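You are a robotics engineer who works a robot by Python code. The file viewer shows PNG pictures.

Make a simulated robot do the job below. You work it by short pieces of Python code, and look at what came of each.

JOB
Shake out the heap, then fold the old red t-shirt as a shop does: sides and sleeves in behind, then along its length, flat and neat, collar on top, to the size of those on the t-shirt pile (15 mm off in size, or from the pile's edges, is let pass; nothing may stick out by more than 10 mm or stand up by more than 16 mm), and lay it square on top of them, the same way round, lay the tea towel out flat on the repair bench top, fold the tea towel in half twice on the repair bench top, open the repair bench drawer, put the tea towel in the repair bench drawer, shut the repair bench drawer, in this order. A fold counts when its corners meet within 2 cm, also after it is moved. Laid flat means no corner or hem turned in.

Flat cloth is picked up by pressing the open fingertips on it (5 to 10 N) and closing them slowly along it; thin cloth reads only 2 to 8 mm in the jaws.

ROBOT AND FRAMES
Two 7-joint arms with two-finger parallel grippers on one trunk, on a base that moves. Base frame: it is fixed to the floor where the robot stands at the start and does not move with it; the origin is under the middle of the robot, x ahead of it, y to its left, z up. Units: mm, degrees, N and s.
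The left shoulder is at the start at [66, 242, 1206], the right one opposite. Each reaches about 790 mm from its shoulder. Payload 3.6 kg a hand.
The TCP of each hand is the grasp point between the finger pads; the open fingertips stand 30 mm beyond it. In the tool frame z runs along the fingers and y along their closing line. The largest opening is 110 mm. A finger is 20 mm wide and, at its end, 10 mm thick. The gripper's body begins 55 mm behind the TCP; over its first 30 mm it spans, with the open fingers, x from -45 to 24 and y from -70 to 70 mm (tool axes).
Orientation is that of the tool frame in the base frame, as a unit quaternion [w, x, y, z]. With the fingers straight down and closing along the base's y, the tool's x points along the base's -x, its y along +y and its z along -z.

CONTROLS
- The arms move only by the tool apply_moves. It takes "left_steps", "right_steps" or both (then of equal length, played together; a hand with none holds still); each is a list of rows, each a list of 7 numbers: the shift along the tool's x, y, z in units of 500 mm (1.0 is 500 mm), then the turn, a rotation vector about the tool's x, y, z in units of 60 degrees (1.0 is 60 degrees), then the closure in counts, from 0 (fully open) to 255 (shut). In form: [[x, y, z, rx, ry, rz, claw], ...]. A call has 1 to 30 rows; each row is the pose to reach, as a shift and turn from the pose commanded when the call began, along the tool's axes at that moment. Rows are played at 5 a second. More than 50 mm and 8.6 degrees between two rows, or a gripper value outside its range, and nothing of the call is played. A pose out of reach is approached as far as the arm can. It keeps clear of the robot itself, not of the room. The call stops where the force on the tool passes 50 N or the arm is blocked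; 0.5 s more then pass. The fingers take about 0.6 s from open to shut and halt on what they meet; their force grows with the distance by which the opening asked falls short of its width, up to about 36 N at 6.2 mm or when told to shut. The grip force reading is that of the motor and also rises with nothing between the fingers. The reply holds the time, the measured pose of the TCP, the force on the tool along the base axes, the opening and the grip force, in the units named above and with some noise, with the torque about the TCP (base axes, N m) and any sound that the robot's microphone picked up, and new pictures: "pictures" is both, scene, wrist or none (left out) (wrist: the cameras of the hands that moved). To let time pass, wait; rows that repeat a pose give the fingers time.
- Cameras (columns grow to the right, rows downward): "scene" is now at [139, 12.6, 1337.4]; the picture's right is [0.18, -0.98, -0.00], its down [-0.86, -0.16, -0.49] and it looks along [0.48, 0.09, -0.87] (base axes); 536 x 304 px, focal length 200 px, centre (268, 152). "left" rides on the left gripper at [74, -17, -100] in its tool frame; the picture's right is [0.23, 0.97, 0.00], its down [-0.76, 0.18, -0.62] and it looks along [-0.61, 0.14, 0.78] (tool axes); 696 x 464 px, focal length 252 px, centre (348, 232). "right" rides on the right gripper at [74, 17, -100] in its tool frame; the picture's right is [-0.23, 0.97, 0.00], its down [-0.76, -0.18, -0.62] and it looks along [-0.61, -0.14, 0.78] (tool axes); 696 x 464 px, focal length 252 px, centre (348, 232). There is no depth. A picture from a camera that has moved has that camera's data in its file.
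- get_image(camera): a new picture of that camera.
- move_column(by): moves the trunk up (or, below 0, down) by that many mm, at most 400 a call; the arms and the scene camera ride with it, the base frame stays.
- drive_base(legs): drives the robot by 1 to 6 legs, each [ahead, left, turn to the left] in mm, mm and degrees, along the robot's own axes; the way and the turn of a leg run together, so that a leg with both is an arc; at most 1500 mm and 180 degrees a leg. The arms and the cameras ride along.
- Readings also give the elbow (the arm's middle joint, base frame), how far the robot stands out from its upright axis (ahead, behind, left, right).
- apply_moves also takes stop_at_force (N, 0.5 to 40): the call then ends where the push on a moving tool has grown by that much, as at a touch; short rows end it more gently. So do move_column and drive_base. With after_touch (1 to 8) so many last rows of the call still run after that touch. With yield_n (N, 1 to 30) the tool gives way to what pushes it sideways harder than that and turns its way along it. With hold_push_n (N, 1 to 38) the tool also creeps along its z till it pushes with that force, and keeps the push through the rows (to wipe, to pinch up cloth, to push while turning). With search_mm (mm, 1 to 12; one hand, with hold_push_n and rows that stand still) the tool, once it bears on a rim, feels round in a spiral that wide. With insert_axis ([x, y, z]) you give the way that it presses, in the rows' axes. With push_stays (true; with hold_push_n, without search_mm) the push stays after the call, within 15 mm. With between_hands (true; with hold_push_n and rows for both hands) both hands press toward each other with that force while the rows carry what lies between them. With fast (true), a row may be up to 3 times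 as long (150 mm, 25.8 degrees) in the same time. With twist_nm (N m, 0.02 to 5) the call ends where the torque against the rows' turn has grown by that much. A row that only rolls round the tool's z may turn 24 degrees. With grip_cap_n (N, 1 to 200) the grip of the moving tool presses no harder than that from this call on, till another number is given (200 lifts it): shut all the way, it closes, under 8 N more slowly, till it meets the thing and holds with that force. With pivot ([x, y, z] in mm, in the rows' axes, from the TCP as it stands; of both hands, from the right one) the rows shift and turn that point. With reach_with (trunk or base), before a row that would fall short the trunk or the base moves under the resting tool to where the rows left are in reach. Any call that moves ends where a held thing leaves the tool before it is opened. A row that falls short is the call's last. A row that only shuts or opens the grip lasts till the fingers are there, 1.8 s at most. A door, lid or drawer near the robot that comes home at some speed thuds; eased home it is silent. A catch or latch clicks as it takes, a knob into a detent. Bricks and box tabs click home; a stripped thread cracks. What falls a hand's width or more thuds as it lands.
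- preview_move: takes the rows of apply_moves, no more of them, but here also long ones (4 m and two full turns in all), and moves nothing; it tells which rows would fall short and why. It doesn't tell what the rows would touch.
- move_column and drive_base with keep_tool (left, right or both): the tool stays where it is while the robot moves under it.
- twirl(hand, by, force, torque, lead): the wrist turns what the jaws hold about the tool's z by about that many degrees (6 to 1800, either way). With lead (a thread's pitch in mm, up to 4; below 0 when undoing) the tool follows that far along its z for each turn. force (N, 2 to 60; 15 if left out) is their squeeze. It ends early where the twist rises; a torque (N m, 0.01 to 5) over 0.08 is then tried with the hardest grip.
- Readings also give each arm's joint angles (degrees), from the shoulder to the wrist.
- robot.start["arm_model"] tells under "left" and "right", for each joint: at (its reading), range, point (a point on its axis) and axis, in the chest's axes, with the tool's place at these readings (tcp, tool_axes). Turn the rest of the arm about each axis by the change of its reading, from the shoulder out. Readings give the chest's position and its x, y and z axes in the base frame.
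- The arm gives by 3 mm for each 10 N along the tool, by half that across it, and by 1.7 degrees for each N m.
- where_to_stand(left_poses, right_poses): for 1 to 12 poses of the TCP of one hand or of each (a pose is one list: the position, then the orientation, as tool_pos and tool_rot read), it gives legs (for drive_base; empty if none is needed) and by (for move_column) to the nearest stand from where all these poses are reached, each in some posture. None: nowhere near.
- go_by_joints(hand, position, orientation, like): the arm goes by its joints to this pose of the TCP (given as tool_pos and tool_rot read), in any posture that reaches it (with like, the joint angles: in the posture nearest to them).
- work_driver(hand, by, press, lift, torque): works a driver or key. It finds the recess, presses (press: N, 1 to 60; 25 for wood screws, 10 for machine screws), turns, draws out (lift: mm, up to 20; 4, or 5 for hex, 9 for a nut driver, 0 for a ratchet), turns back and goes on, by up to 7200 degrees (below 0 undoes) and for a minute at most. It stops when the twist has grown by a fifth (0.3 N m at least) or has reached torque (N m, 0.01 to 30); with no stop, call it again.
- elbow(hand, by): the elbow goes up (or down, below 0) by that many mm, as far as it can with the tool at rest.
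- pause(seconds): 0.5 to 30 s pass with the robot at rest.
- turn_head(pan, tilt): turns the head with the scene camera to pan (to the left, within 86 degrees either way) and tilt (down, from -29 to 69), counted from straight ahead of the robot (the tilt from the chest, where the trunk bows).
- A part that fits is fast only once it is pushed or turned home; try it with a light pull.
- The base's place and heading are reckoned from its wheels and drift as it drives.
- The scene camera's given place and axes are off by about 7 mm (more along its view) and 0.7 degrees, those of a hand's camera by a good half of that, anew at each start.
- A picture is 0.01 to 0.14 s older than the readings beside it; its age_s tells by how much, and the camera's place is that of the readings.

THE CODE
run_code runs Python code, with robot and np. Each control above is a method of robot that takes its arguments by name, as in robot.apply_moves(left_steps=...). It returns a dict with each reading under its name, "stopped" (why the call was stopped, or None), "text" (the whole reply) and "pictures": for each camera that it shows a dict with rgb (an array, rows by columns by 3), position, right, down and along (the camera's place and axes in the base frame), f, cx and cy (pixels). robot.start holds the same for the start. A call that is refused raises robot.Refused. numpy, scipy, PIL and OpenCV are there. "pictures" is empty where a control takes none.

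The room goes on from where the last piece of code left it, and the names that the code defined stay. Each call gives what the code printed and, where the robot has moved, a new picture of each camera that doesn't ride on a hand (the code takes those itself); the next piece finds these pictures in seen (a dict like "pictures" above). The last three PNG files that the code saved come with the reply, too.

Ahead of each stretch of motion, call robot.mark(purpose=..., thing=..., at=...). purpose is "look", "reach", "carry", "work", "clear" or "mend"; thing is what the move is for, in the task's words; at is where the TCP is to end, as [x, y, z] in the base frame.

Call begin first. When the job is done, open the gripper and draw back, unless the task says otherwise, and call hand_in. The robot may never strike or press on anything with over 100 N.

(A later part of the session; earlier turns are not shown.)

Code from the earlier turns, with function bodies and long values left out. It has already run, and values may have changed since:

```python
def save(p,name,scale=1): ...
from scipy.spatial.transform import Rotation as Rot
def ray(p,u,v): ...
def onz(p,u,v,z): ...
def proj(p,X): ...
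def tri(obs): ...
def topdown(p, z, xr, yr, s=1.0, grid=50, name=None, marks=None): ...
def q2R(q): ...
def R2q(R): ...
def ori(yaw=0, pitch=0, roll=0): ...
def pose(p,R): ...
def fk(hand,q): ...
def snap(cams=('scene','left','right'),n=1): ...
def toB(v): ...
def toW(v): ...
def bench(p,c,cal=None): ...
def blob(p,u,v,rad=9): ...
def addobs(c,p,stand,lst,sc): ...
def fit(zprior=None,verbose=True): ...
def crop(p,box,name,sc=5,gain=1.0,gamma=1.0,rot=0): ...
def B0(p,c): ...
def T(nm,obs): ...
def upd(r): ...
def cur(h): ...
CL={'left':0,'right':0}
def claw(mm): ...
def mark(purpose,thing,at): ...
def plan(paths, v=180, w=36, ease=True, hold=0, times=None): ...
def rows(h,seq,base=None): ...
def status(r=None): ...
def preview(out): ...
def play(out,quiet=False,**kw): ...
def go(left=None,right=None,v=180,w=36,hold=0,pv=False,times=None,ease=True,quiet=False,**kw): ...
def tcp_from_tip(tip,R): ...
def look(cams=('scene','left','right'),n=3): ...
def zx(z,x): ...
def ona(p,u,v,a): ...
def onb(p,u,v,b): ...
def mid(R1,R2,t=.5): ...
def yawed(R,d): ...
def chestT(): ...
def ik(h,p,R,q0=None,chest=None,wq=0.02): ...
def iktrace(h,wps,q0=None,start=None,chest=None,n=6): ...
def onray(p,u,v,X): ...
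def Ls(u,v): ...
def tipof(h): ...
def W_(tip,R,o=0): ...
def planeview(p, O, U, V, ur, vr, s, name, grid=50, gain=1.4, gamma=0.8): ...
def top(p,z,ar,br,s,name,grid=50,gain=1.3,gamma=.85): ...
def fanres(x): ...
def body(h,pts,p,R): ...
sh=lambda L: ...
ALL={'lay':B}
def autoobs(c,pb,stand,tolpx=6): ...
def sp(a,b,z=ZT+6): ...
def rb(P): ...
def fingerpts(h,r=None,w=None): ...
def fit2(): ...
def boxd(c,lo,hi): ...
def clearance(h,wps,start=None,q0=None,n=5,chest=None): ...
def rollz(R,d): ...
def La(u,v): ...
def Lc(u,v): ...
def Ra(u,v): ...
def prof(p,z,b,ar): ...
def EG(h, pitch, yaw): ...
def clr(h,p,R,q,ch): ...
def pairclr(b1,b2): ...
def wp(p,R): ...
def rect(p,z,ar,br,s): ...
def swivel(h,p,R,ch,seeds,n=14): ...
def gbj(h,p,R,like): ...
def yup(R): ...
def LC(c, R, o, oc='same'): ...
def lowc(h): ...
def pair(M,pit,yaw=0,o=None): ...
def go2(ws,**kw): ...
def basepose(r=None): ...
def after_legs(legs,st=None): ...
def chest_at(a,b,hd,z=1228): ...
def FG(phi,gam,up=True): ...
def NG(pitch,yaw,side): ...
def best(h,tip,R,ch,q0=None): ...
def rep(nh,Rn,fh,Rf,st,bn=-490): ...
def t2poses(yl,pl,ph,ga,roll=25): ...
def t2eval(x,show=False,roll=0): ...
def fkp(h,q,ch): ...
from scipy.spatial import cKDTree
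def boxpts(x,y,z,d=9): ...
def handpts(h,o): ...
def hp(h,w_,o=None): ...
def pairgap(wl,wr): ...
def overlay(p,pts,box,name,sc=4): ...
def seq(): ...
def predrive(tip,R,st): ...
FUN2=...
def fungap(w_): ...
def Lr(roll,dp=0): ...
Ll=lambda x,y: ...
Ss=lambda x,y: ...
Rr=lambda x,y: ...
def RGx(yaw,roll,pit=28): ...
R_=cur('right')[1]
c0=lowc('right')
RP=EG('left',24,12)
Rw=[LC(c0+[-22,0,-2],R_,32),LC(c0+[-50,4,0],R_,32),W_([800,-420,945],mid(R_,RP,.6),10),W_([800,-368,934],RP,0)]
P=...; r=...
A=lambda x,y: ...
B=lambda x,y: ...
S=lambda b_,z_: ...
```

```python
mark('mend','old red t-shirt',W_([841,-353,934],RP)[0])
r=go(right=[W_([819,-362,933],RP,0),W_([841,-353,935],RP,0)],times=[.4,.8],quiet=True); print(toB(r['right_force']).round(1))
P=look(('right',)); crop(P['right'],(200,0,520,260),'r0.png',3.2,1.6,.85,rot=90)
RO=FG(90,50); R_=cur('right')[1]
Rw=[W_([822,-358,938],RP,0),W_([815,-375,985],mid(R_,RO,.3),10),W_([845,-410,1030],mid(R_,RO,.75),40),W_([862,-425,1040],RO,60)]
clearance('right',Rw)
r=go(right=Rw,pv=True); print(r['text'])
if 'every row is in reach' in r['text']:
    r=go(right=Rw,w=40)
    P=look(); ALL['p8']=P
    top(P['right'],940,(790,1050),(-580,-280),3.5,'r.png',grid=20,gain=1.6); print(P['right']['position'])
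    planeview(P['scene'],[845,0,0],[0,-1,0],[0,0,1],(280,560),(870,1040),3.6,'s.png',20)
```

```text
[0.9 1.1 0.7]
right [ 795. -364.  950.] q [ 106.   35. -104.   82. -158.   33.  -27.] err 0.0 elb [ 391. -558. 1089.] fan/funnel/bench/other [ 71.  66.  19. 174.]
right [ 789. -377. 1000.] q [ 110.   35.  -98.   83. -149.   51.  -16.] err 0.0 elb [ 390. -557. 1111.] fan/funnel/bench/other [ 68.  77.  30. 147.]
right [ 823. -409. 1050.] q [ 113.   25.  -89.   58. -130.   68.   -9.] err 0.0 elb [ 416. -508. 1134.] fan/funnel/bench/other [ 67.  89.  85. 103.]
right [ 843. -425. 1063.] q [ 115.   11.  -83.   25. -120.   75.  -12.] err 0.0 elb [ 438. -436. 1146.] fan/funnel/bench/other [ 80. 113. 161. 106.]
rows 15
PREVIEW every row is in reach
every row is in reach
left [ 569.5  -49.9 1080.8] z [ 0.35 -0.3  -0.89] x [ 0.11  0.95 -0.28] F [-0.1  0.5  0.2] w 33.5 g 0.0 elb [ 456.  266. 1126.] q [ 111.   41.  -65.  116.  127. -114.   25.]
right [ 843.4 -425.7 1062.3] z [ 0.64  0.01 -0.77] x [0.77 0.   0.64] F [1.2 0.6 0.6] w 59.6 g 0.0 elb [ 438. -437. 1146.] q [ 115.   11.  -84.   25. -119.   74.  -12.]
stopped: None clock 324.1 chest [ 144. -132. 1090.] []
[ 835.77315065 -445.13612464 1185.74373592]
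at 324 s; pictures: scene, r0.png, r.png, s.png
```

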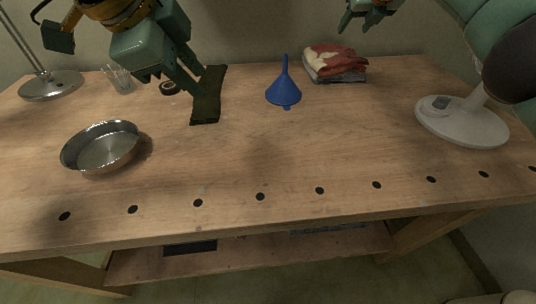

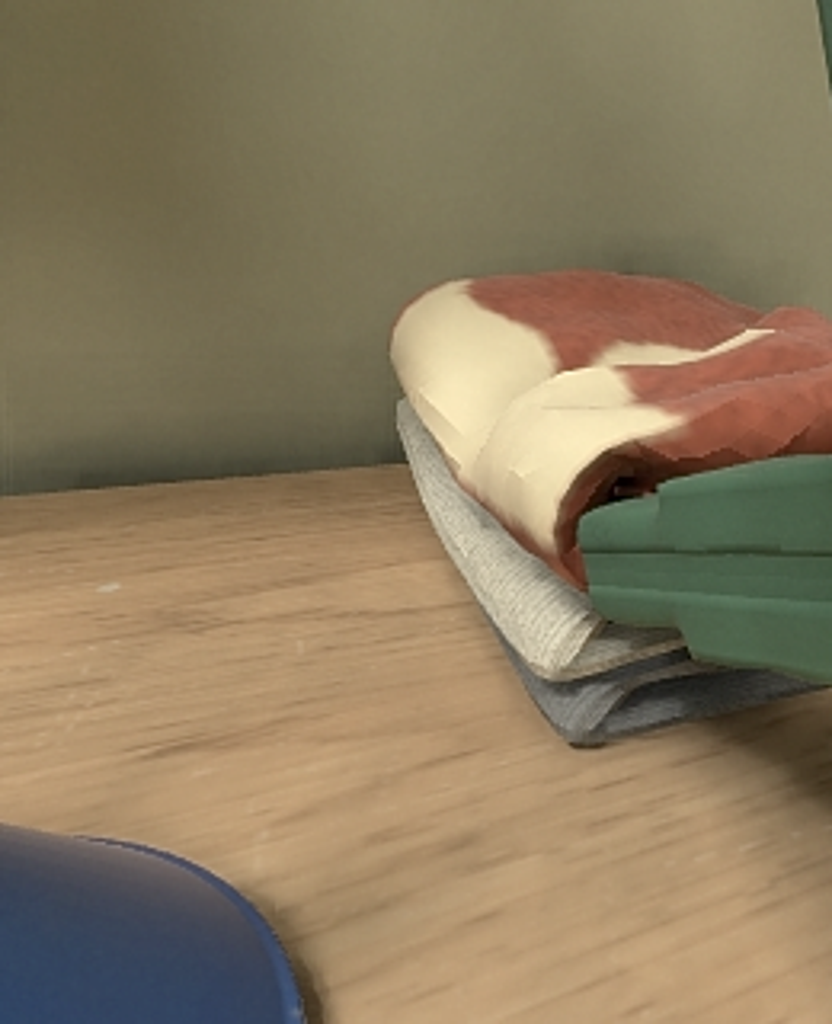

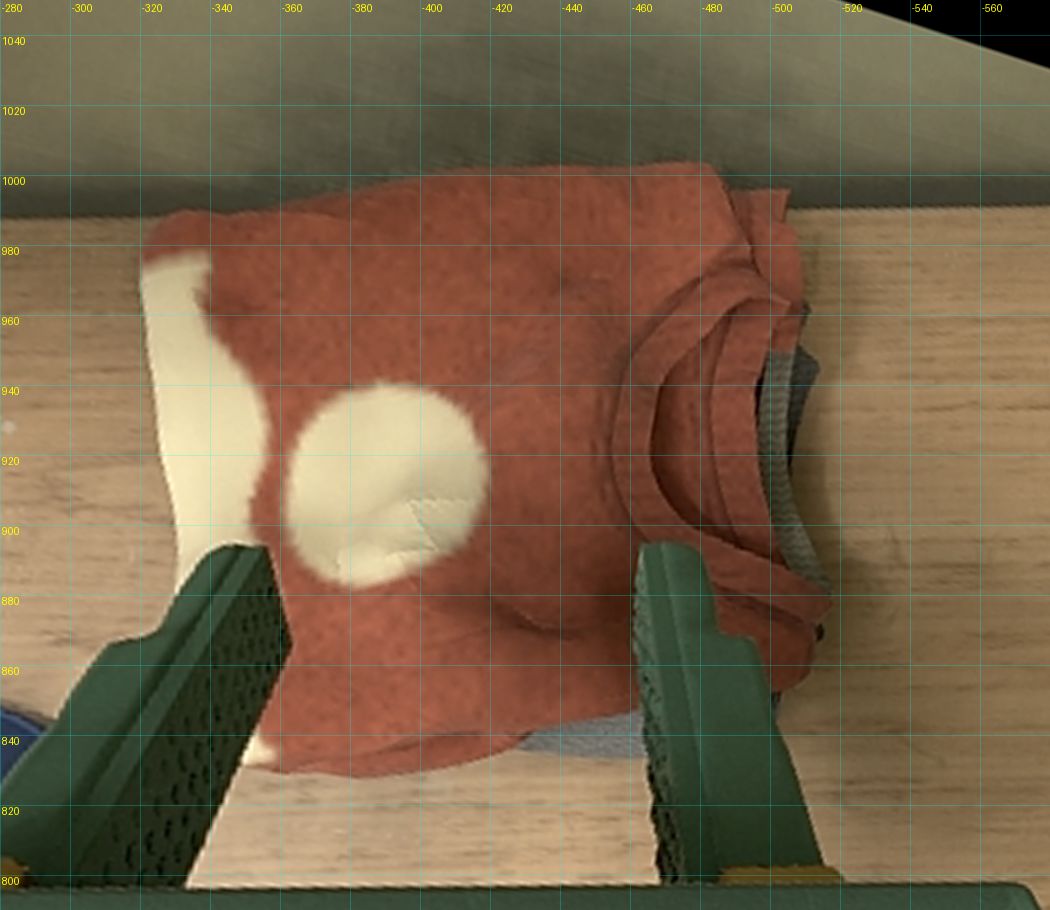

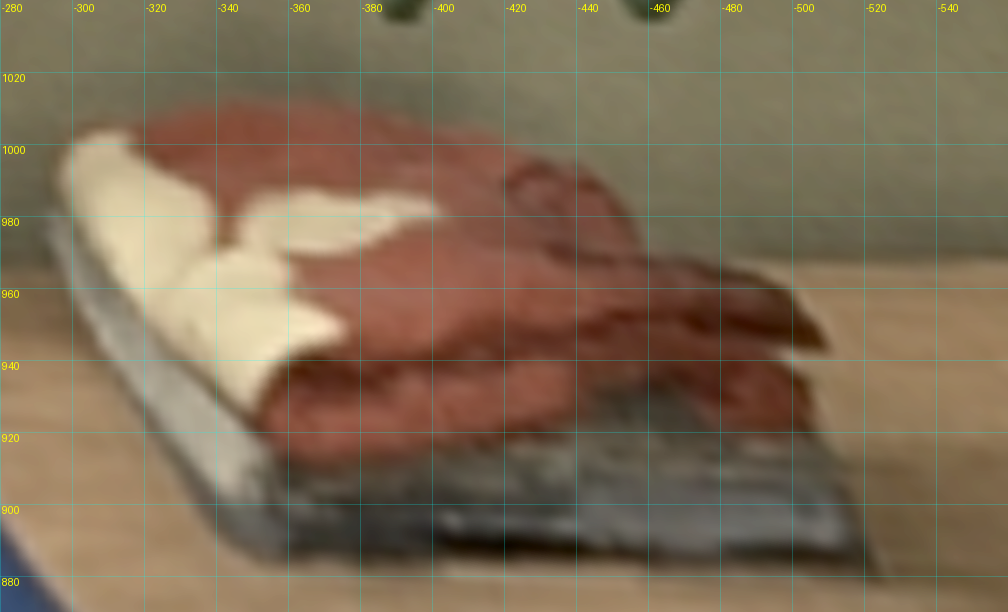

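```python
RG=EG('left',26,0); Rc=cur('right')[1]
Rw=[W_([835,-435,1010],mid(Rc,RG,.45),56),LC([815,-448,950],mid(Rc,RG,.9),54),LC([824,-450,936],RG,54)]
clearance('right',Rw); print([hp('right',w_)[:,2].min().round() for w_ in Rw])
r=go(right=Rw,pv=True); print(r['text'])
if 'every row is in reach' in r['text']:
    mark('mend','old red t-shirt',Rw[-1][0])
    r=go(right=Rw,w=40)
    P=look(); ALL['p9']=P
    planeview(P['right'],[848,0,0],[0,-1,0],[0,0,1],(360,560),(880,1000),5,'r.png',10,gain=1.7); print(P['right']['position'])
    top(P['right'],928,(790,950),(-560,-360),5,'r2.png',grid=10,gain=1.7)
```

```text
right [ 812. -433. 1029.] q [ 113.   30.  -94.   66. -134.   63.  -15.] err 0.0 elb [ 403. -535. 1129.] fan/funnel/bench/other [ 60. 113. 119. 118.]
right [ 801. -451.  988.] q [ 111.   39. -103.   79. -148.   45.  -30.] err 0.0 elb [ 377. -575. 1110.] fan/funnel/bench/other [ 43. 118.  61. 123.]
right [ 809. -450.  973.] q [ 109.   38. -104.   77. -150.   39.  -33.] err 0.0 elb [ 380. -572. 1102.] fan/funnel/bench/other [ 44. 110.  48. 176.]
[np.float64(984.0), np.float64(940.0), np.float64(927.0)]
rows 13
PREVIEW every row is in reach
every row is in reach
left [ 569.4  -49.6 1080.8] z [ 0.35 -0.3  -0.89] x [ 0.11  0.95 -0.28] F [-0.1  0.6  0.2] w 33.5 g 0.0 elb [ 456.  266. 1126.] q [ 111.   41.  -65.  116.  127. -114.   25.]
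right [ 809.  -451.1  974.1] z [ 0.9  -0.   -0.44] x [0. 1. 0.] F [1.6 1.2 0.9] w 53.8 g 0.0 elb [ 379. -572. 1103.] q [ 110.   38. -104.   77. -150.   39.  -34.]
stopped: None clock 327.6 chest [ 144. -132. 1090.] []
[ 726.9873781  -376.27576818 1033.37439073]
at 328 s; pictures: scene, r.png, r2.png
```

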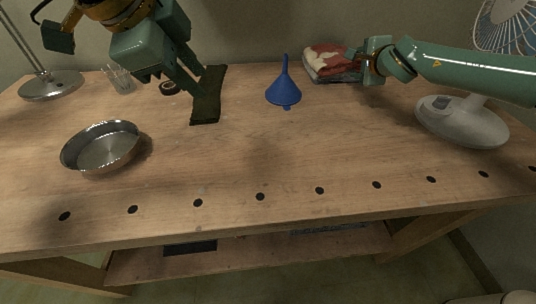

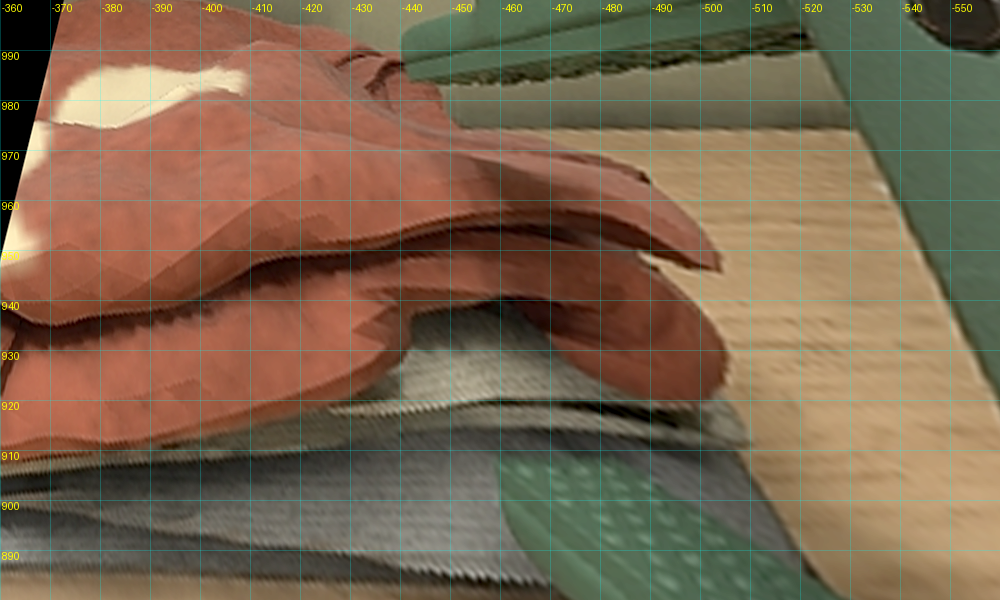

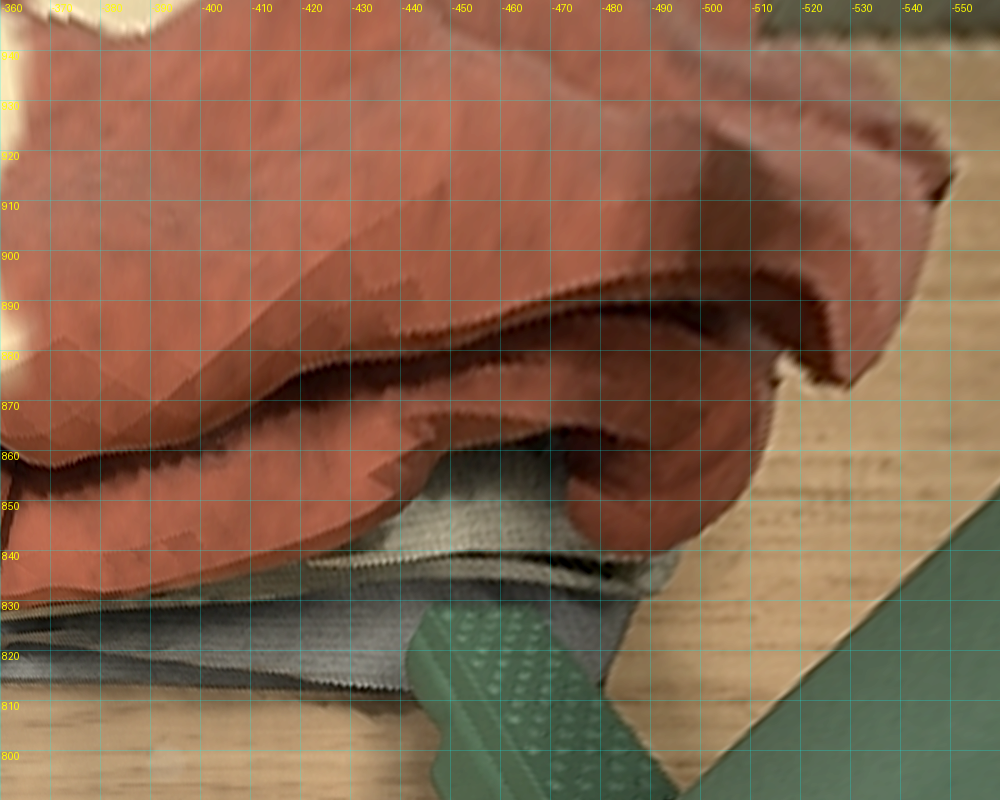

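```python
RG2=EG('left',26,-10)
Rw=[LC([850,-455,933],RG,66),LC([878,-456,935],RG,66),LC([879,-480,938],EG('left',26,-5),66),LC([877,-508,937],RG2,66)]
clearance('right',Rw+[LC([862,-535,932],EG('left',26,-18),66)])
r=go(right=Rw,pv=True); print(r['text'])
if 'every row is in reach' in r['text']:
    mark('mend','old red t-shirt',Rw[-1][0])
    r=go(right=Rw,times=[.45,.55,.55,.6])
    P=look(); ALL['q0']=P
    planeview(P['right'],[852,0,0],[0,-1,0],[0,0,1],(380,580),(880,1000),5,'r.png',10,gain=1.7); print(P['right']['position'])
    planeview(P['scene'],[845,0,0],[0,-1,0],[0,0,1],(280,560),(870,1040),3.6,'s.png',20)
```

```text
right [ 838. -455.  976.] q [ 109.   33. -104.   66. -142.   34.  -39.] err 0.0 elb [ 396. -550. 1101.] fan/funnel/bench/other [ 44. 104.  49. 147.]
right [ 866. -456.  978.] q [ 108.   27. -105.   52. -129.   29.  -49.] err 0.0 elb [ 415. -519. 1097.] fan/funnel/bench/other [ 47.  99.  50. 119.]
right [ 867. -479.  981.] q [ 108.   27. -105.   51. -133.   32.  -45.] err 0.0 elb [ 414. -520. 1098.] fan/funnel/bench/other [ 52. 102.  53. 118.]
right [ 865. -506.  980.] q [ 108.   27. -105.   50. -137.   34.  -41.] err 0.0 elb [ 413. -522. 1098.] fan/funnel/bench/other [ 46. 118.  54. 119.]
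right [ 850. -531.  975.] q [ 109.   30. -107.   54. -148.   43.  -31.] err 0.0 elb [ 407. -533. 1100.] fan/funnel/bench/other [ 41. 137.  49. 123.]
rows 4
PREVIEW every row is in reach
every row is in reach
left [ 569.6  -49.6 1080.7] z [ 0.35 -0.3  -0.89] x [ 0.11  0.95 -0.28] F [-0.1  0.7  0.1] w 33.5 g 0.0 elb [ 456.  266. 1126.] q [ 111.   41.  -65.  116.  127. -114.   25.]
right [ 864.5 -505.1  979.2] z [ 0.89 -0.16 -0.43] x [0.18 0.98 0.  ] F [1.3 1.2 0.9] w 65.7 g 0.1 elb [ 412. -523. 1100.] q [ 109.   28. -107.   50. -138.   34.  -39.]
stopped: None clock 330.3 chest [ 144. -132. 1090.] []
[ 795.73430445 -417.67092848 1038.08200654]
at 330 s; pictures: scene, r.png, s.png
```

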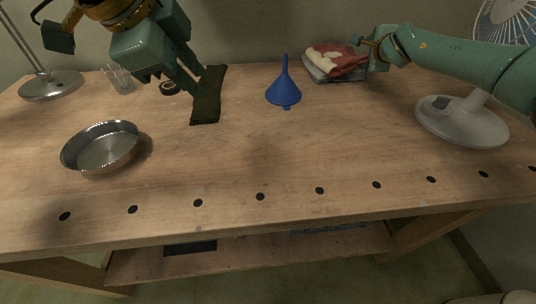

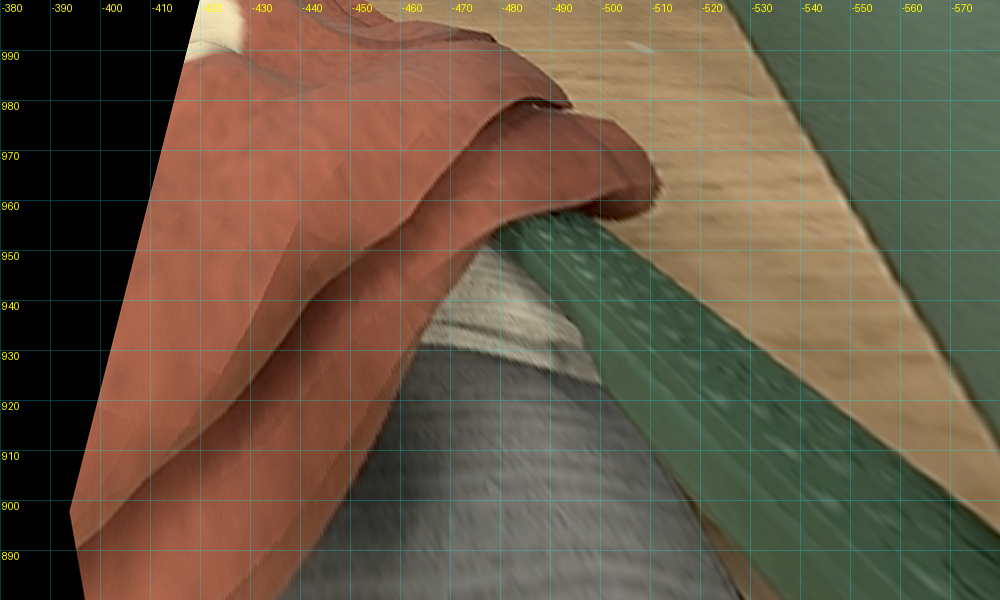

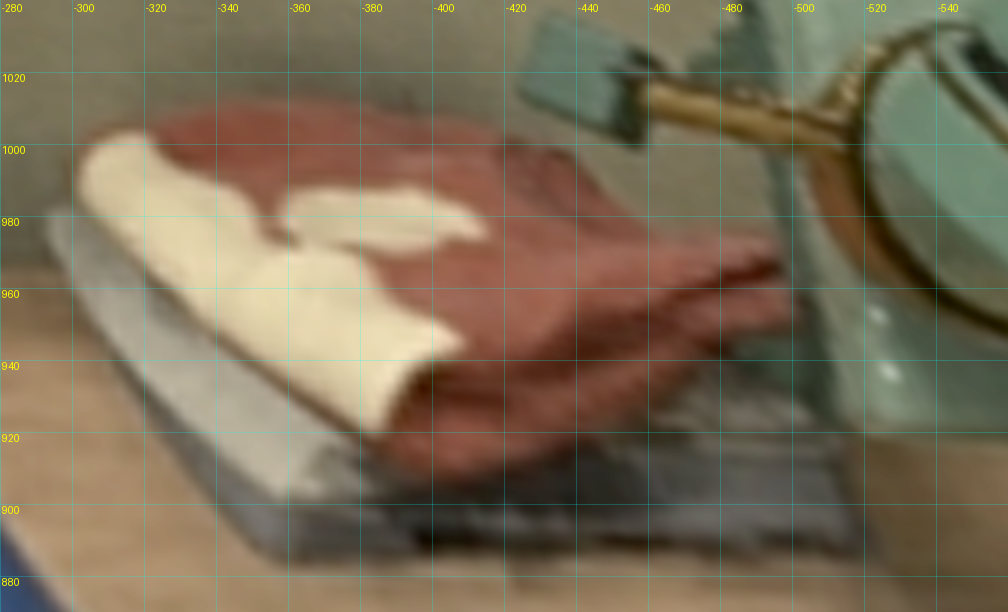

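```python
status()
import inspect
```

```text
left [ 569.6  -49.6 1080.7] z [ 0.35 -0.3  -0.89] x [ 0.11  0.95 -0.28] F [-0.1  0.7  0.1] w 33.5 g 0.0 elb [ 456.  266. 1126.] q [ 111.   41.  -65.  116.  127. -114.   25.]
right [ 864.5 -505.1  979.2] z [ 0.89 -0.16 -0.43] x [0.18 0.98 0.  ] F [1.3 1.2 0.9] w 65.7 g 0.1 elb [ 412. -523. 1100.] q [ 109.   28. -107.   50. -138.   34.  -39.]
stopped: None clock 330.3 chest [ 144. -132. 1090.] []
at 330 s; pictures: none, as the robot has not moved
```

```python
P=look(); ALL['x0']=P
crop(P['right'],(0,0,696,464),'a.png',2,1.2,0.9)
print(proj(P['scene'],[900,-420,930]))
u,v=proj(P['scene'],[900,-420,930])[:2]
crop(P['scene'],(int(u)-55,int(v)-35,int(u)+55,int(v)+40),'b.png',11,1.3,0.85)
crop(P['left'],(0,0,696,464),'c.png',2,1.2,0.9)
```

```text
[334.18865068  62.03337292]
at 330 s; pictures: a.png, b.png, c.png
```

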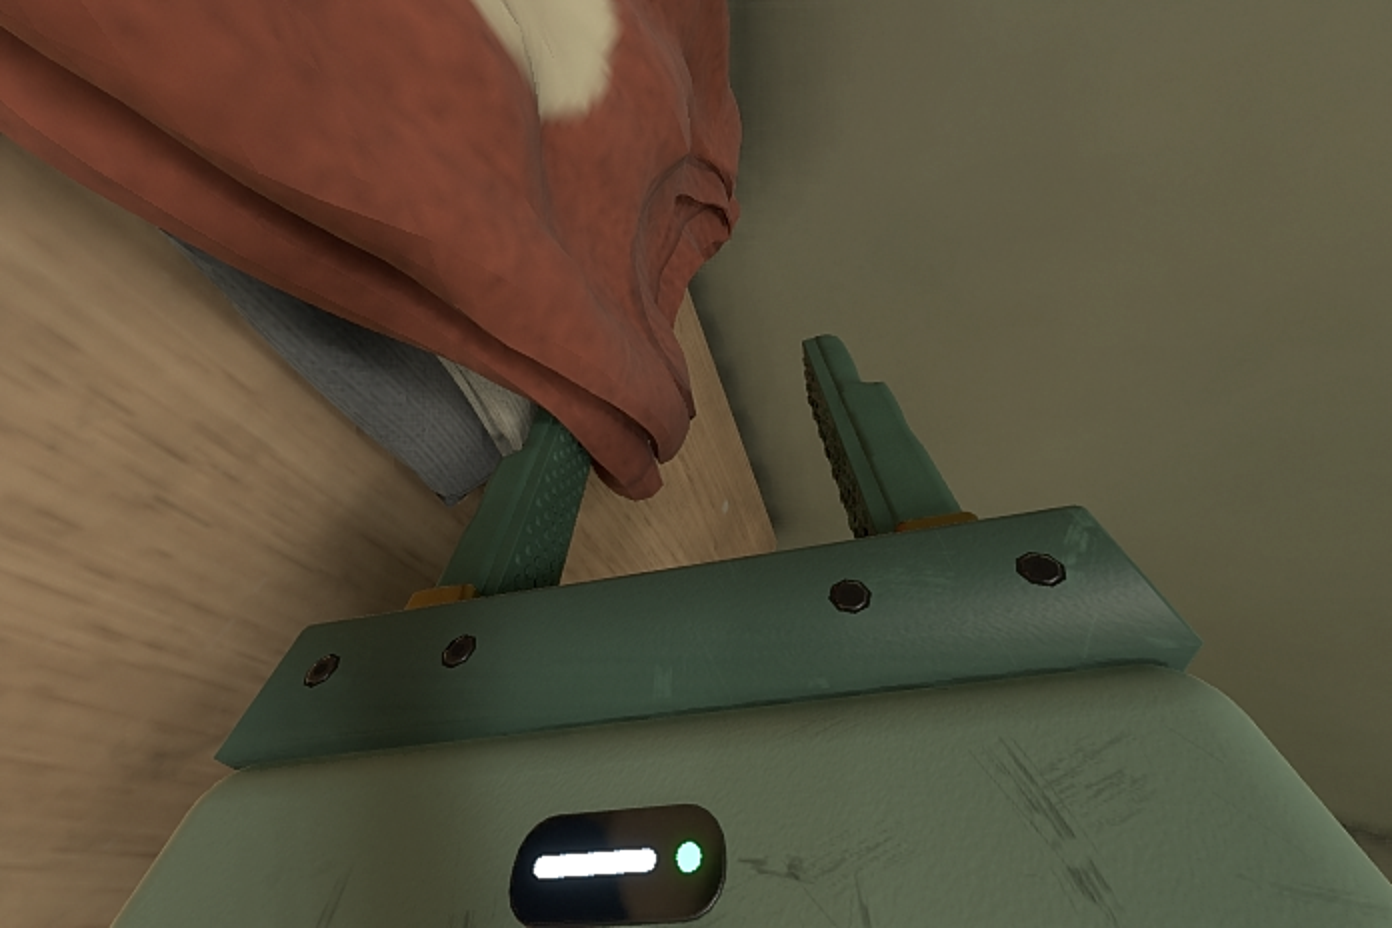

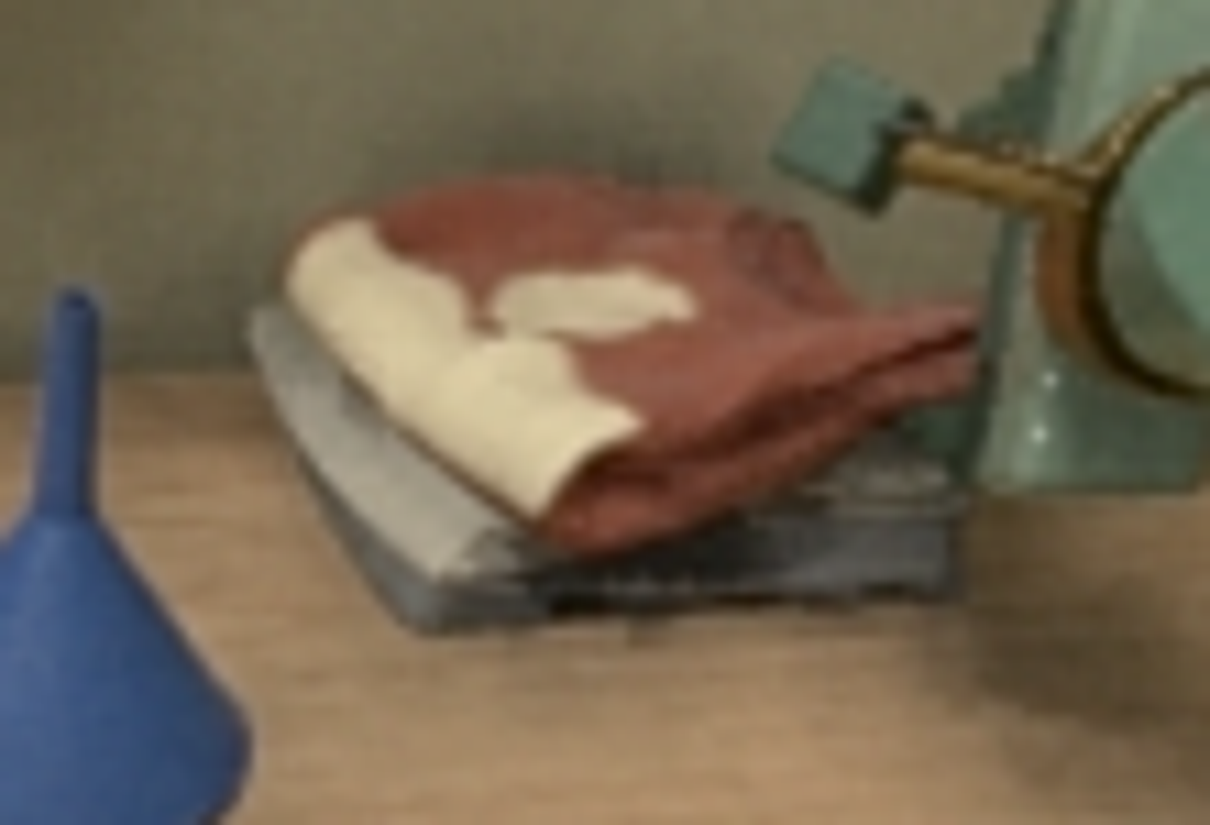

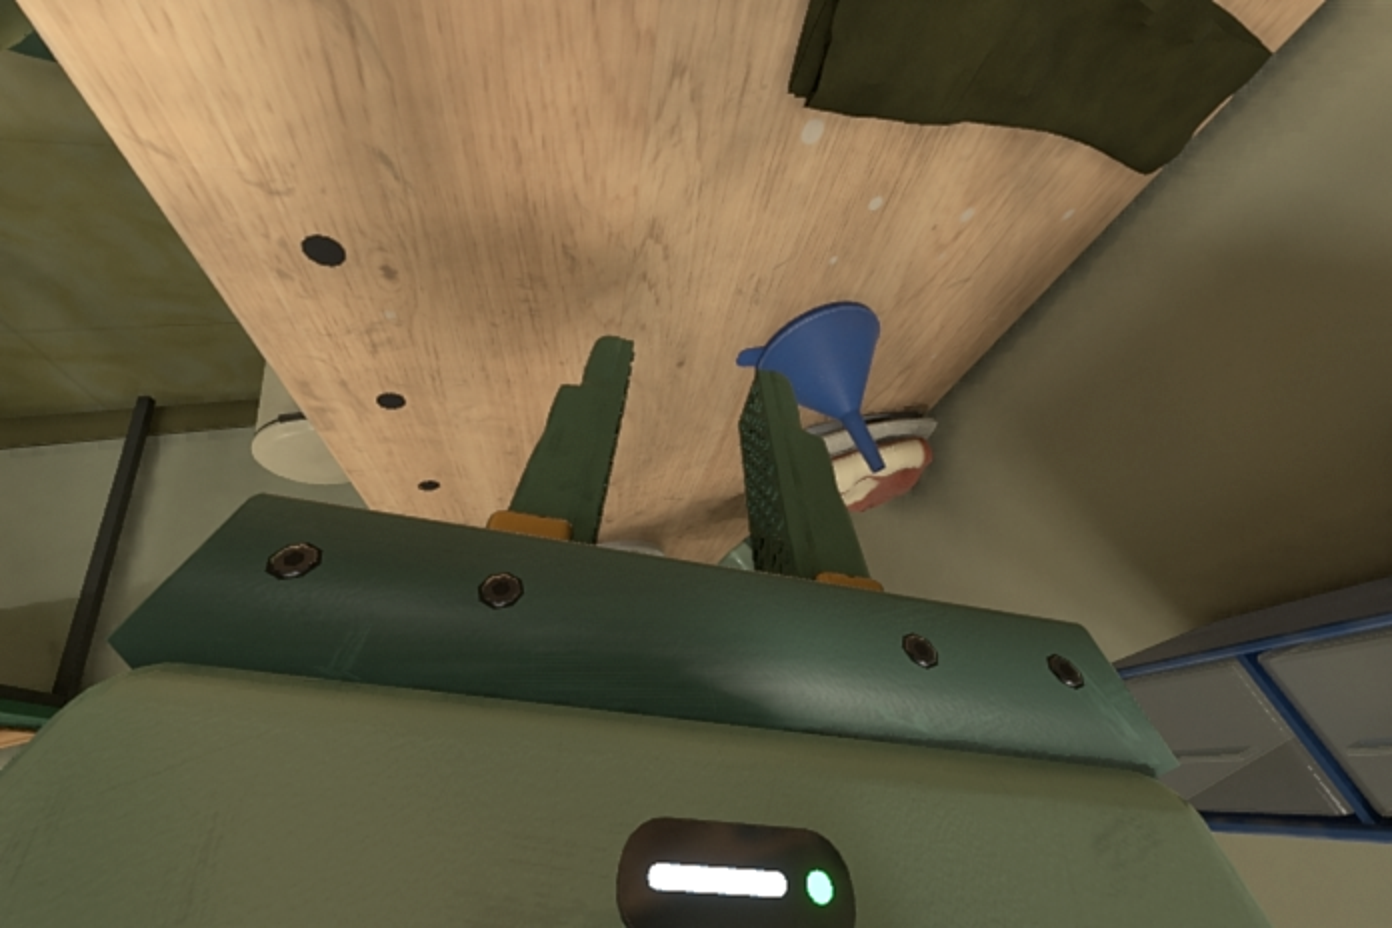

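```python
print(list(ALL.keys())[-25:])
for k in list(ALL.keys())[-12:]:
    v=ALL[k]
    try: print(k,{c:np.round(v[c]['position']).tolist() for c in v})
    except Exception as e: print(k,type(v),e)
crop(P['right'],(0,0,480,330),'a.png',3,1.3,0.85,rot=90)
top(P['right'],950,(780,1030),(-580,-300),4,'b.png',grid=20)
top(P['scene'],950,(780,1030),(-580,-300),4,'c.png',grid=20)
```

```text
['m2', 'm3', 'm4', 'm5', 't0', 't1', 't2', 't3', 't4', 't5', 't6', 't7', 't8', 'p0', 'p1', 'p2', 'p3', 'p4', 'p5', 'p6', 'p7', 'p8', 'p9', 'q0', 'x0']
p0 {'scene': [267.0, -138.0, 1238.0], 'left': [610.0, -261.0, 1056.0], 'right': [836.0, -458.0, 1173.0]}
p1 {'scene': [267.0, -138.0, 1238.0], 'left': [529.0, 48.0, 1142.0], 'right': [774.0, -468.0, 1074.0]}
p2 {'scene': [267.0, -138.0, 1238.0], 'left': [529.0, 48.0, 1142.0], 'right': [806.0, -494.0, 1072.0]}
p3 {'scene': [267.0, -138.0, 1238.0], 'left': [529.0, 48.0, 1142.0], 'right': [729.0, -404.0, 1040.0]}
p4 {'scene': [267.0, -138.0, 1238.0], 'left': [529.0, 48.0, 1142.0], 'right': [768.0, -402.0, 1031.0]}
p5 {'scene': [267.0, -138.0, 1237.0], 'left': [529.0, 48.0, 1142.0], 'right': [785.0, -370.0, 1068.0]}
p6 {'scene': [267.0, -138.0, 1238.0], 'left': [529.0, 48.0, 1142.0], 'right': [766.0, -369.0, 1013.0]}
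p7 {'scene': [267.0, -138.0, 1238.0], 'left': [529.0, 48.0, 1141.0], 'right': [675.0, -318.0, 1002.0]}
p8 {'scene': [267.0, -138.0, 1237.0], 'left': [529.0, 48.0, 1142.0], 'right': [836.0, -445.0, 1186.0]}
p9 {'scene': [267.0, -138.0, 1237.0], 'left': [529.0, 48.0, 1142.0], 'right': [727.0, -376.0, 1033.0]}
q0 {'scene': [267.0, -138.0, 1237.0], 'left': [529.0, 48.0, 1142.0], 'right': [796.0, -418.0, 1038.0]}
x0 {'scene': [267.0, -138.0, 1237.0], 'left': [529.0, 48.0, 1142.0], 'right': [796.0, -418.0, 1038.0]}
at 330 s; pictures: a.png, b.png, c.png
```

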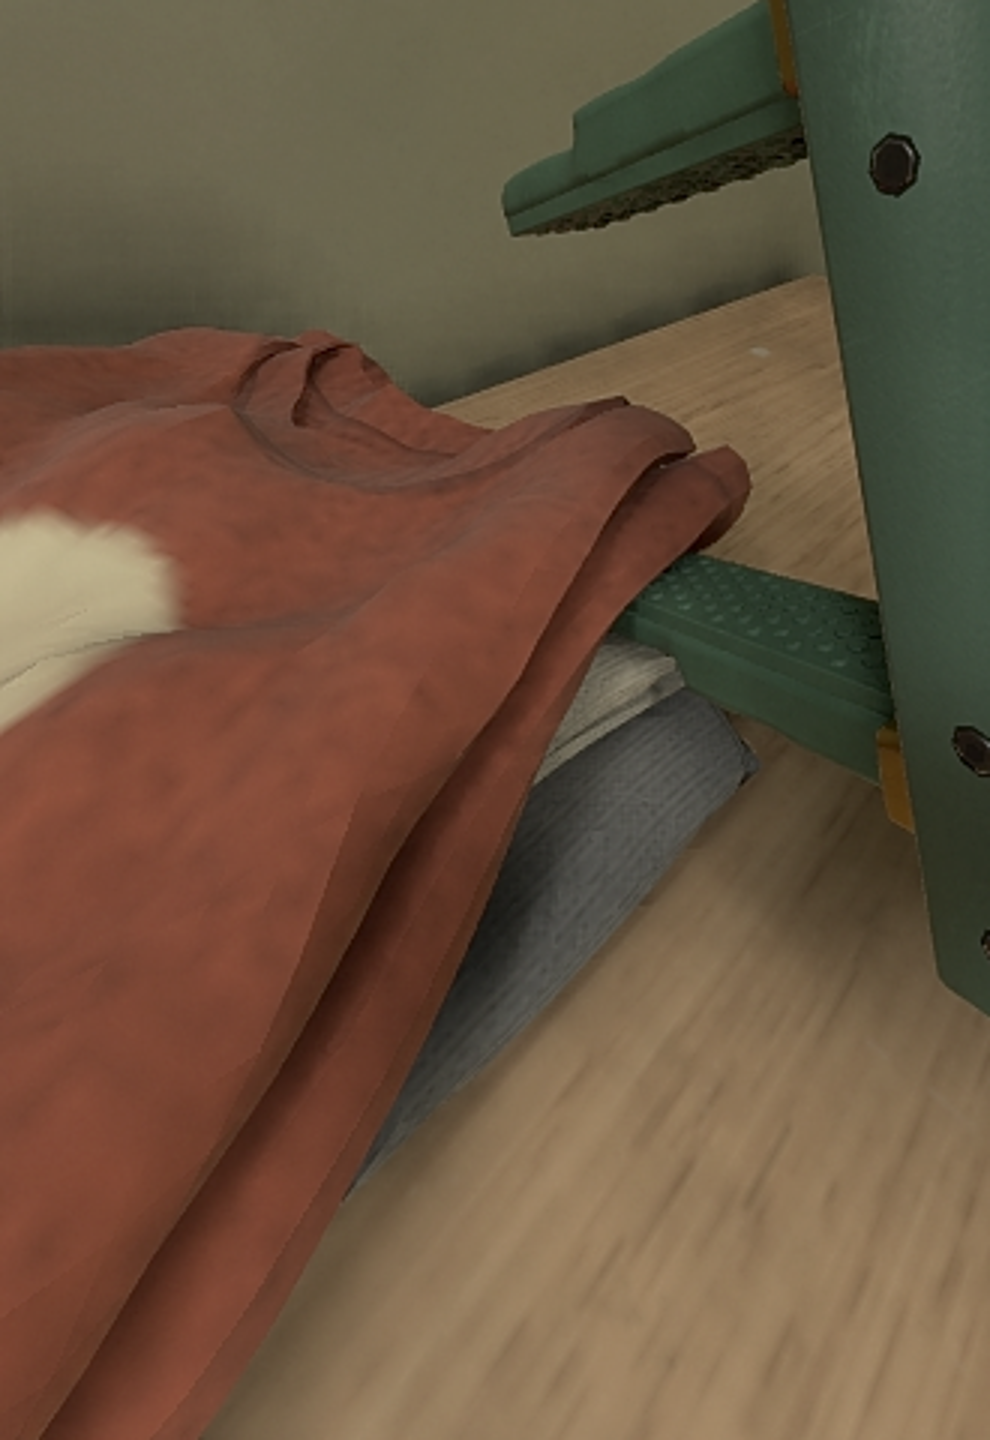

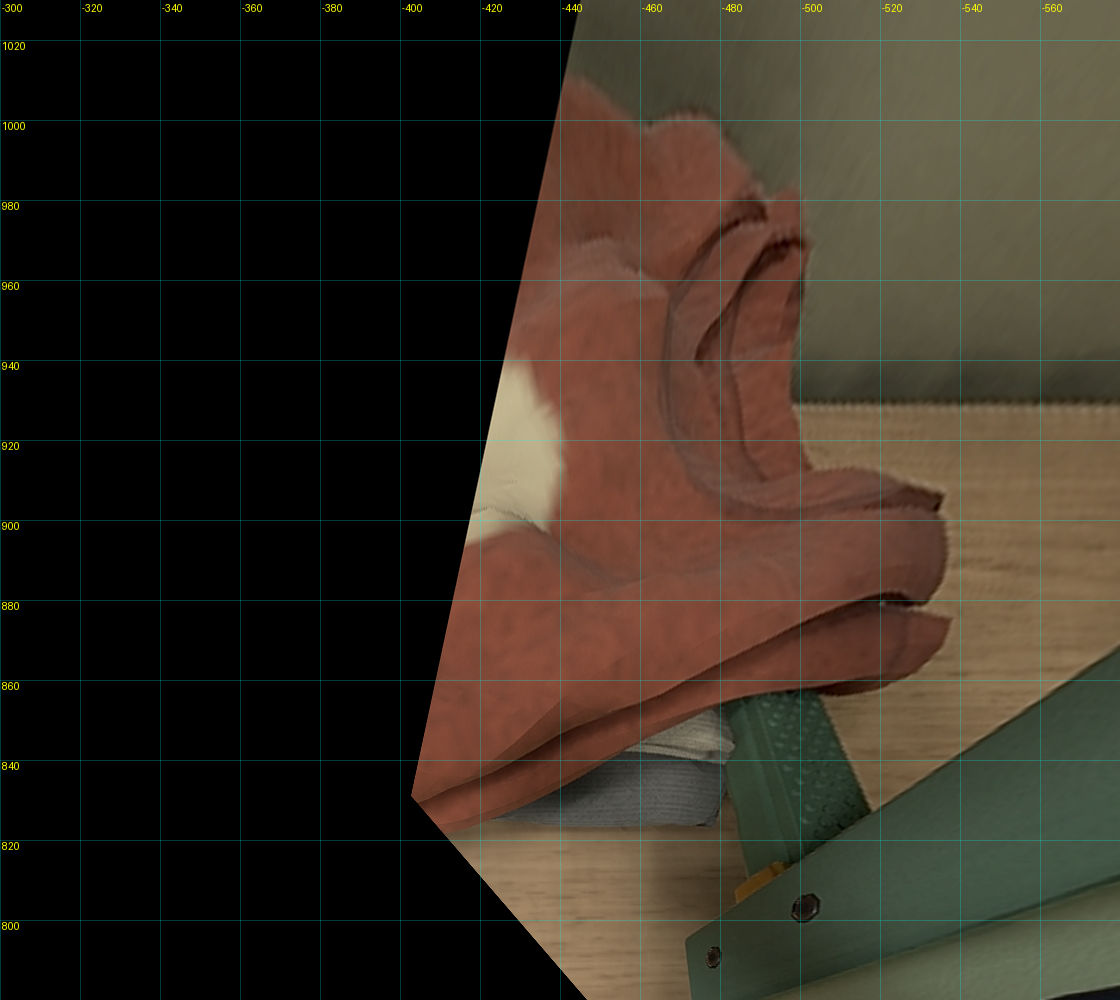

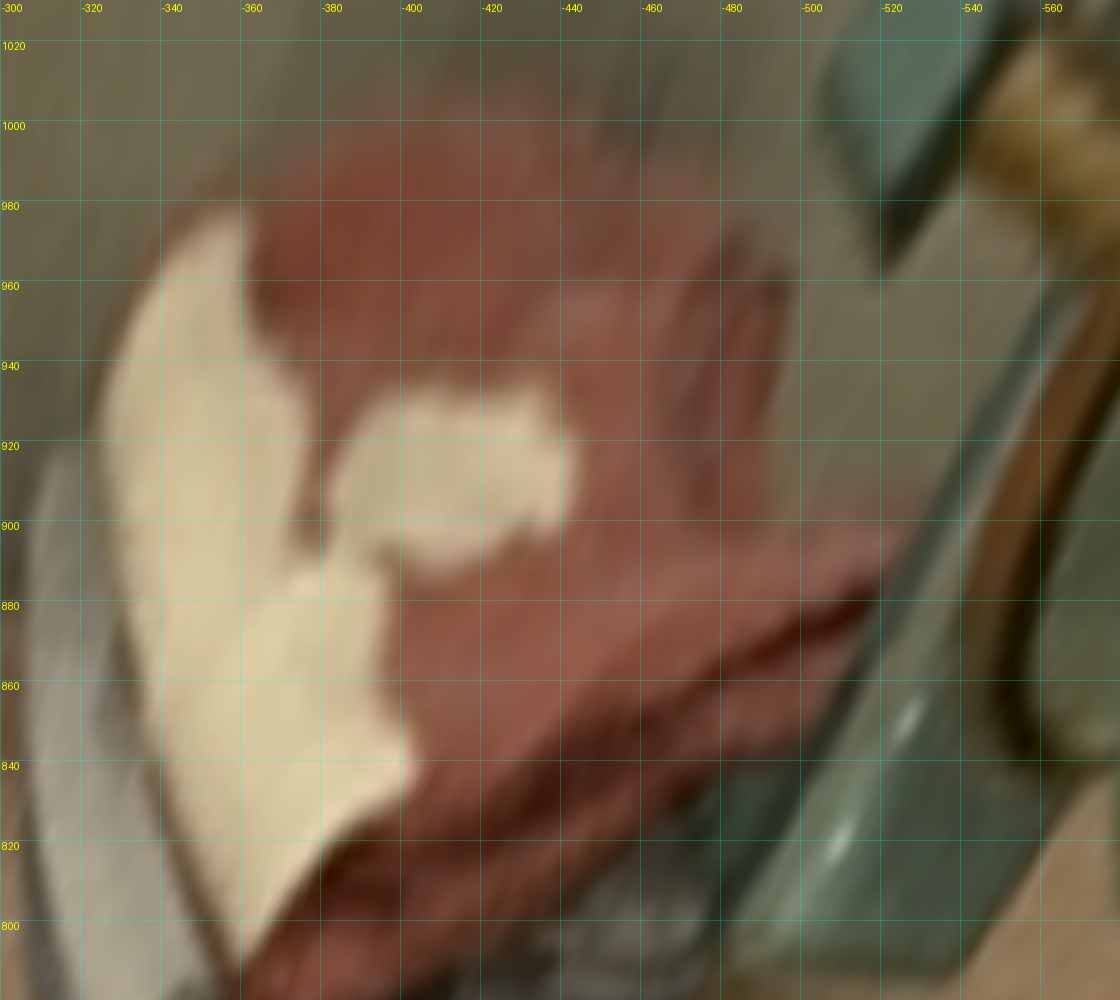

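```python
c0=lowc('right'); p0,R0=cur('right'); print(c0)
R1=EG('left',24,-14); R2=EG('left',22,-18)
c1=c0+[-6,10,16]; c2=c0+[-17,33,8]
wps=[LC(c0,R0,30),LC(c0+[0,0,1],R0,6,0),LC(c1,R1,6,0),LC(c2,R2,6,0)]
clearance('right',wps,n=2)
go(right=wps,v=50,pv=True)
```

```text
[ 877.1183876  -507.14995257  936.59924793]
right [ 857. -504.  963.] q [ 107.   29. -107.   54. -144.   35.  -34.] err 0.0 elb [ 409. -531. 1093.] fan/funnel/bench/other [ 46. 129.  37. 124.]
right [ 852. -503.  953.] q [ 107.   30. -107.   56. -147.   35.  -31.] err 0.0 elb [ 406. -536. 1089.] fan/funnel/bench/other [ 46. 128.  27. 131.]
right [ 846. -491.  968.] q [ 108.   30. -107.   61. -156.   44.  -24.] err 0.0 elb [ 406. -535. 1097.] fan/funnel/bench/other [ 50. 112.  33. 136.]
right [ 835. -466.  959.] q [ 112.   27. -117.   66. -164.   52.  -10.] err 0.0 elb [ 413. -521. 1112.] fan/funnel/bench/other [ 63.  82.  27. 145.]
rows 8
PREVIEW every row is in reach
at 330 s; pictures: scene
```

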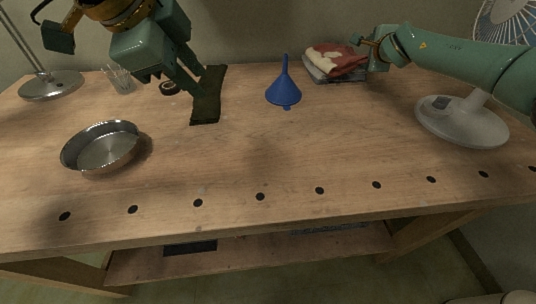

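```python
mark('mend','old red t-shirt',wps[1][0])
r=go(right=wps[:2],v=35,hold=2)
status()
if CL['right']>200 and 1.5<LAST['right']['opening']<25 if False else True:
    pass
P=look(('right',)); crop(P['right'],(0,0,480,330),'a.png',3,1.3,0.85,rot=90)
```

```text
left [ 569.5  -49.6 1080.7] z [ 0.35 -0.3  -0.89] x [ 0.11  0.95 -0.28] F [-0.2  0.8  0.1] w 33.5 g 0.1 elb [ 456.  266. 1126.] q [ 111.   41.  -65.  116.  127. -114.   25.]
right [ 851.7 -503.7  953.6] z [ 0.89 -0.16 -0.44] x [0.18 0.98 0.  ] F [1.8 1.  1. ] w 5.9 g 23.3 elb [ 406. -536. 1089.] q [ 107.   30. -107.   56. -147.   35.  -31.]
stopped: None clock 331.8 chest [ 144. -132. 1090.] []
left [ 569.5  -49.6 1080.7] z [ 0.35 -0.3  -0.89] x [ 0.11  0.95 -0.28] F [-0.2  0.8  0.1] w 33.5 g 0.1 elb [ 456.  266. 1126.] q [ 111.   41.  -65.  116.  127. -114.   25.]
right [ 851.7 -503.7  953.6] z [ 0.89 -0.16 -0.44] x [0.18 0.98 0.  ] F [1.8 1.  1. ] w 5.9 g 23.3 elb [ 406. -536. 1089.] q [ 107.   30. -107.   56. -147.   35.  -31.]
stopped: None clock 331.8 chest [ 144. -132. 1090.] []
at 332 s; pictures: scene, a.png
```

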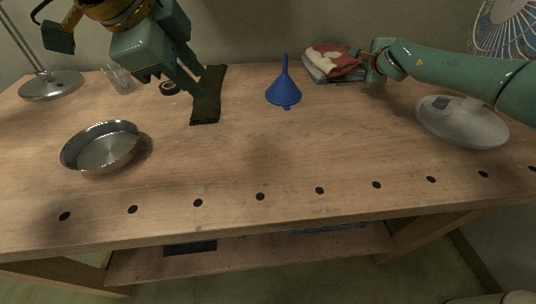

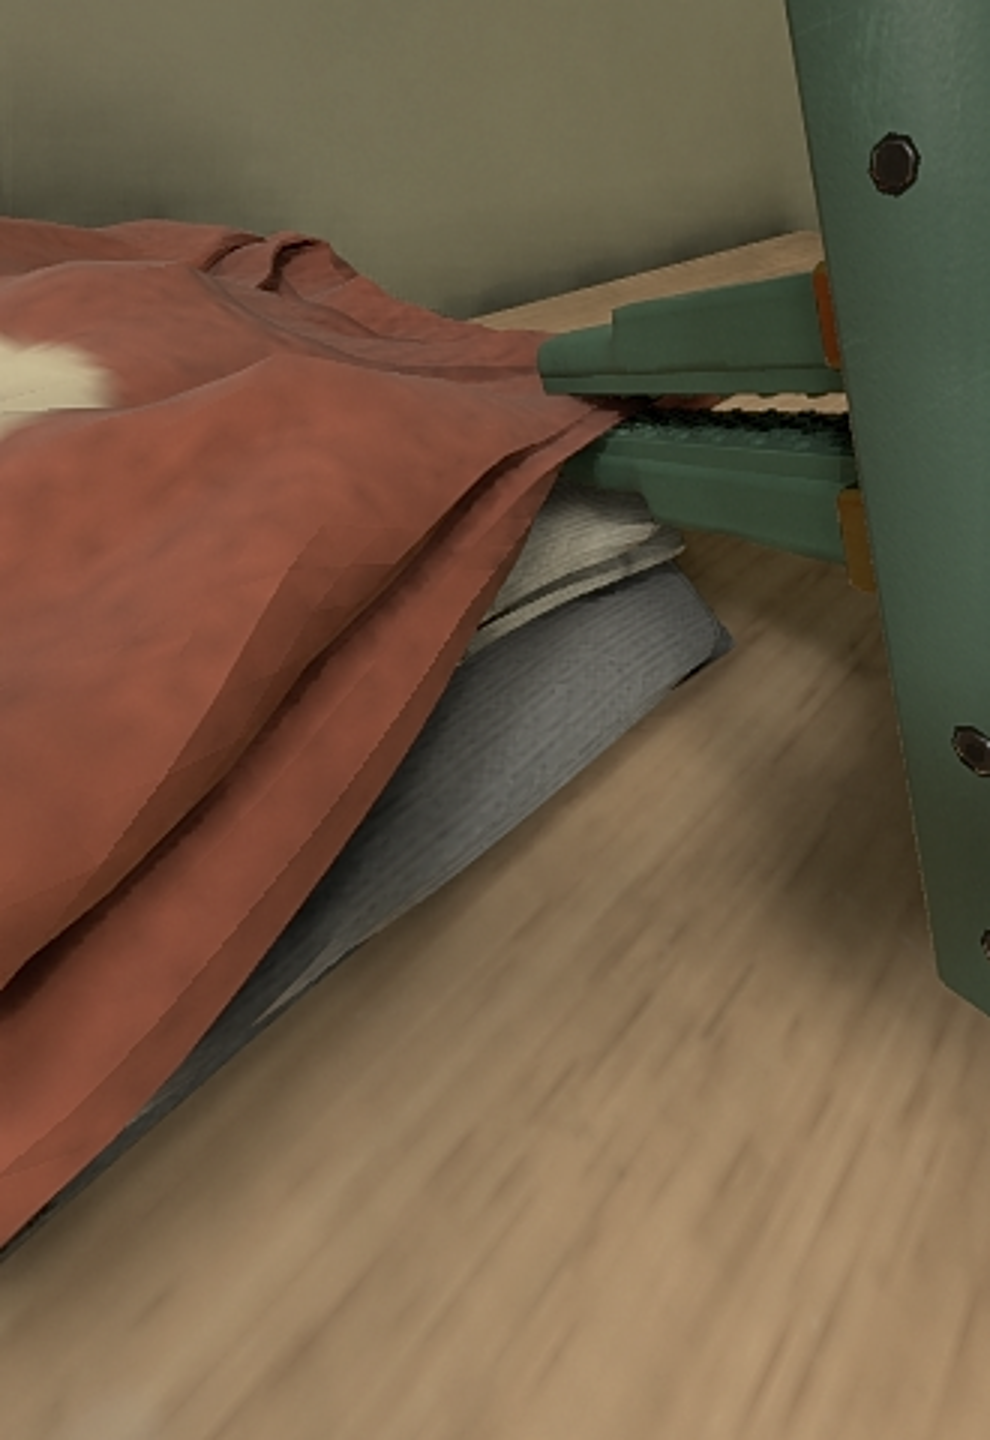

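```python
mark('mend','old red t-shirt',wps[3][0])
c1=c0+[-6,10,20]; c2=c0+[-17,33,14]
r=go(right=[LC(c1,R1,6,0),LC(c2,R2,6,0)],v=45,hold=1)
P=look(); ALL['x1']=P
crop(P['right'],(0,0,480,330),'a.png',3,1.3,0.85,rot=90)
u,v=proj(P['scene'],[900,-420,930])[:2]
crop(P['scene'],(int(u)-55,int(v)-35,int(u)+55,int(v)+40),'b.png',11,1.3,0.85)
planeview(P['scene'],[845,0,0],[0,-1,0],[0,0,1],(280,560),(860,1040),4,'c.png',20)
```

```text
left [ 569.6  -49.8 1080.8] z [ 0.35 -0.3  -0.89] x [ 0.11  0.95 -0.28] F [-0.1  0.7  0.2] w 33.5 g 0.1 elb [ 455.  266. 1126.] q [ 110.   41.  -65.  116.  127. -114.   25.]
right [ 834.9 -465.9  965. ] z [ 0.88 -0.28 -0.38] x [ 0.31  0.95 -0.  ] F [2.1 0.5 1. ] w 5.9 g 23.3 elb [ 411. -523. 1115.] q [ 112.   27. -116.   67. -163.   52.  -11.]
stopped: None clock 333.7 chest [ 144. -132. 1092.] []
at 335 s; pictures: scene, a.png, b.png, c.png
```

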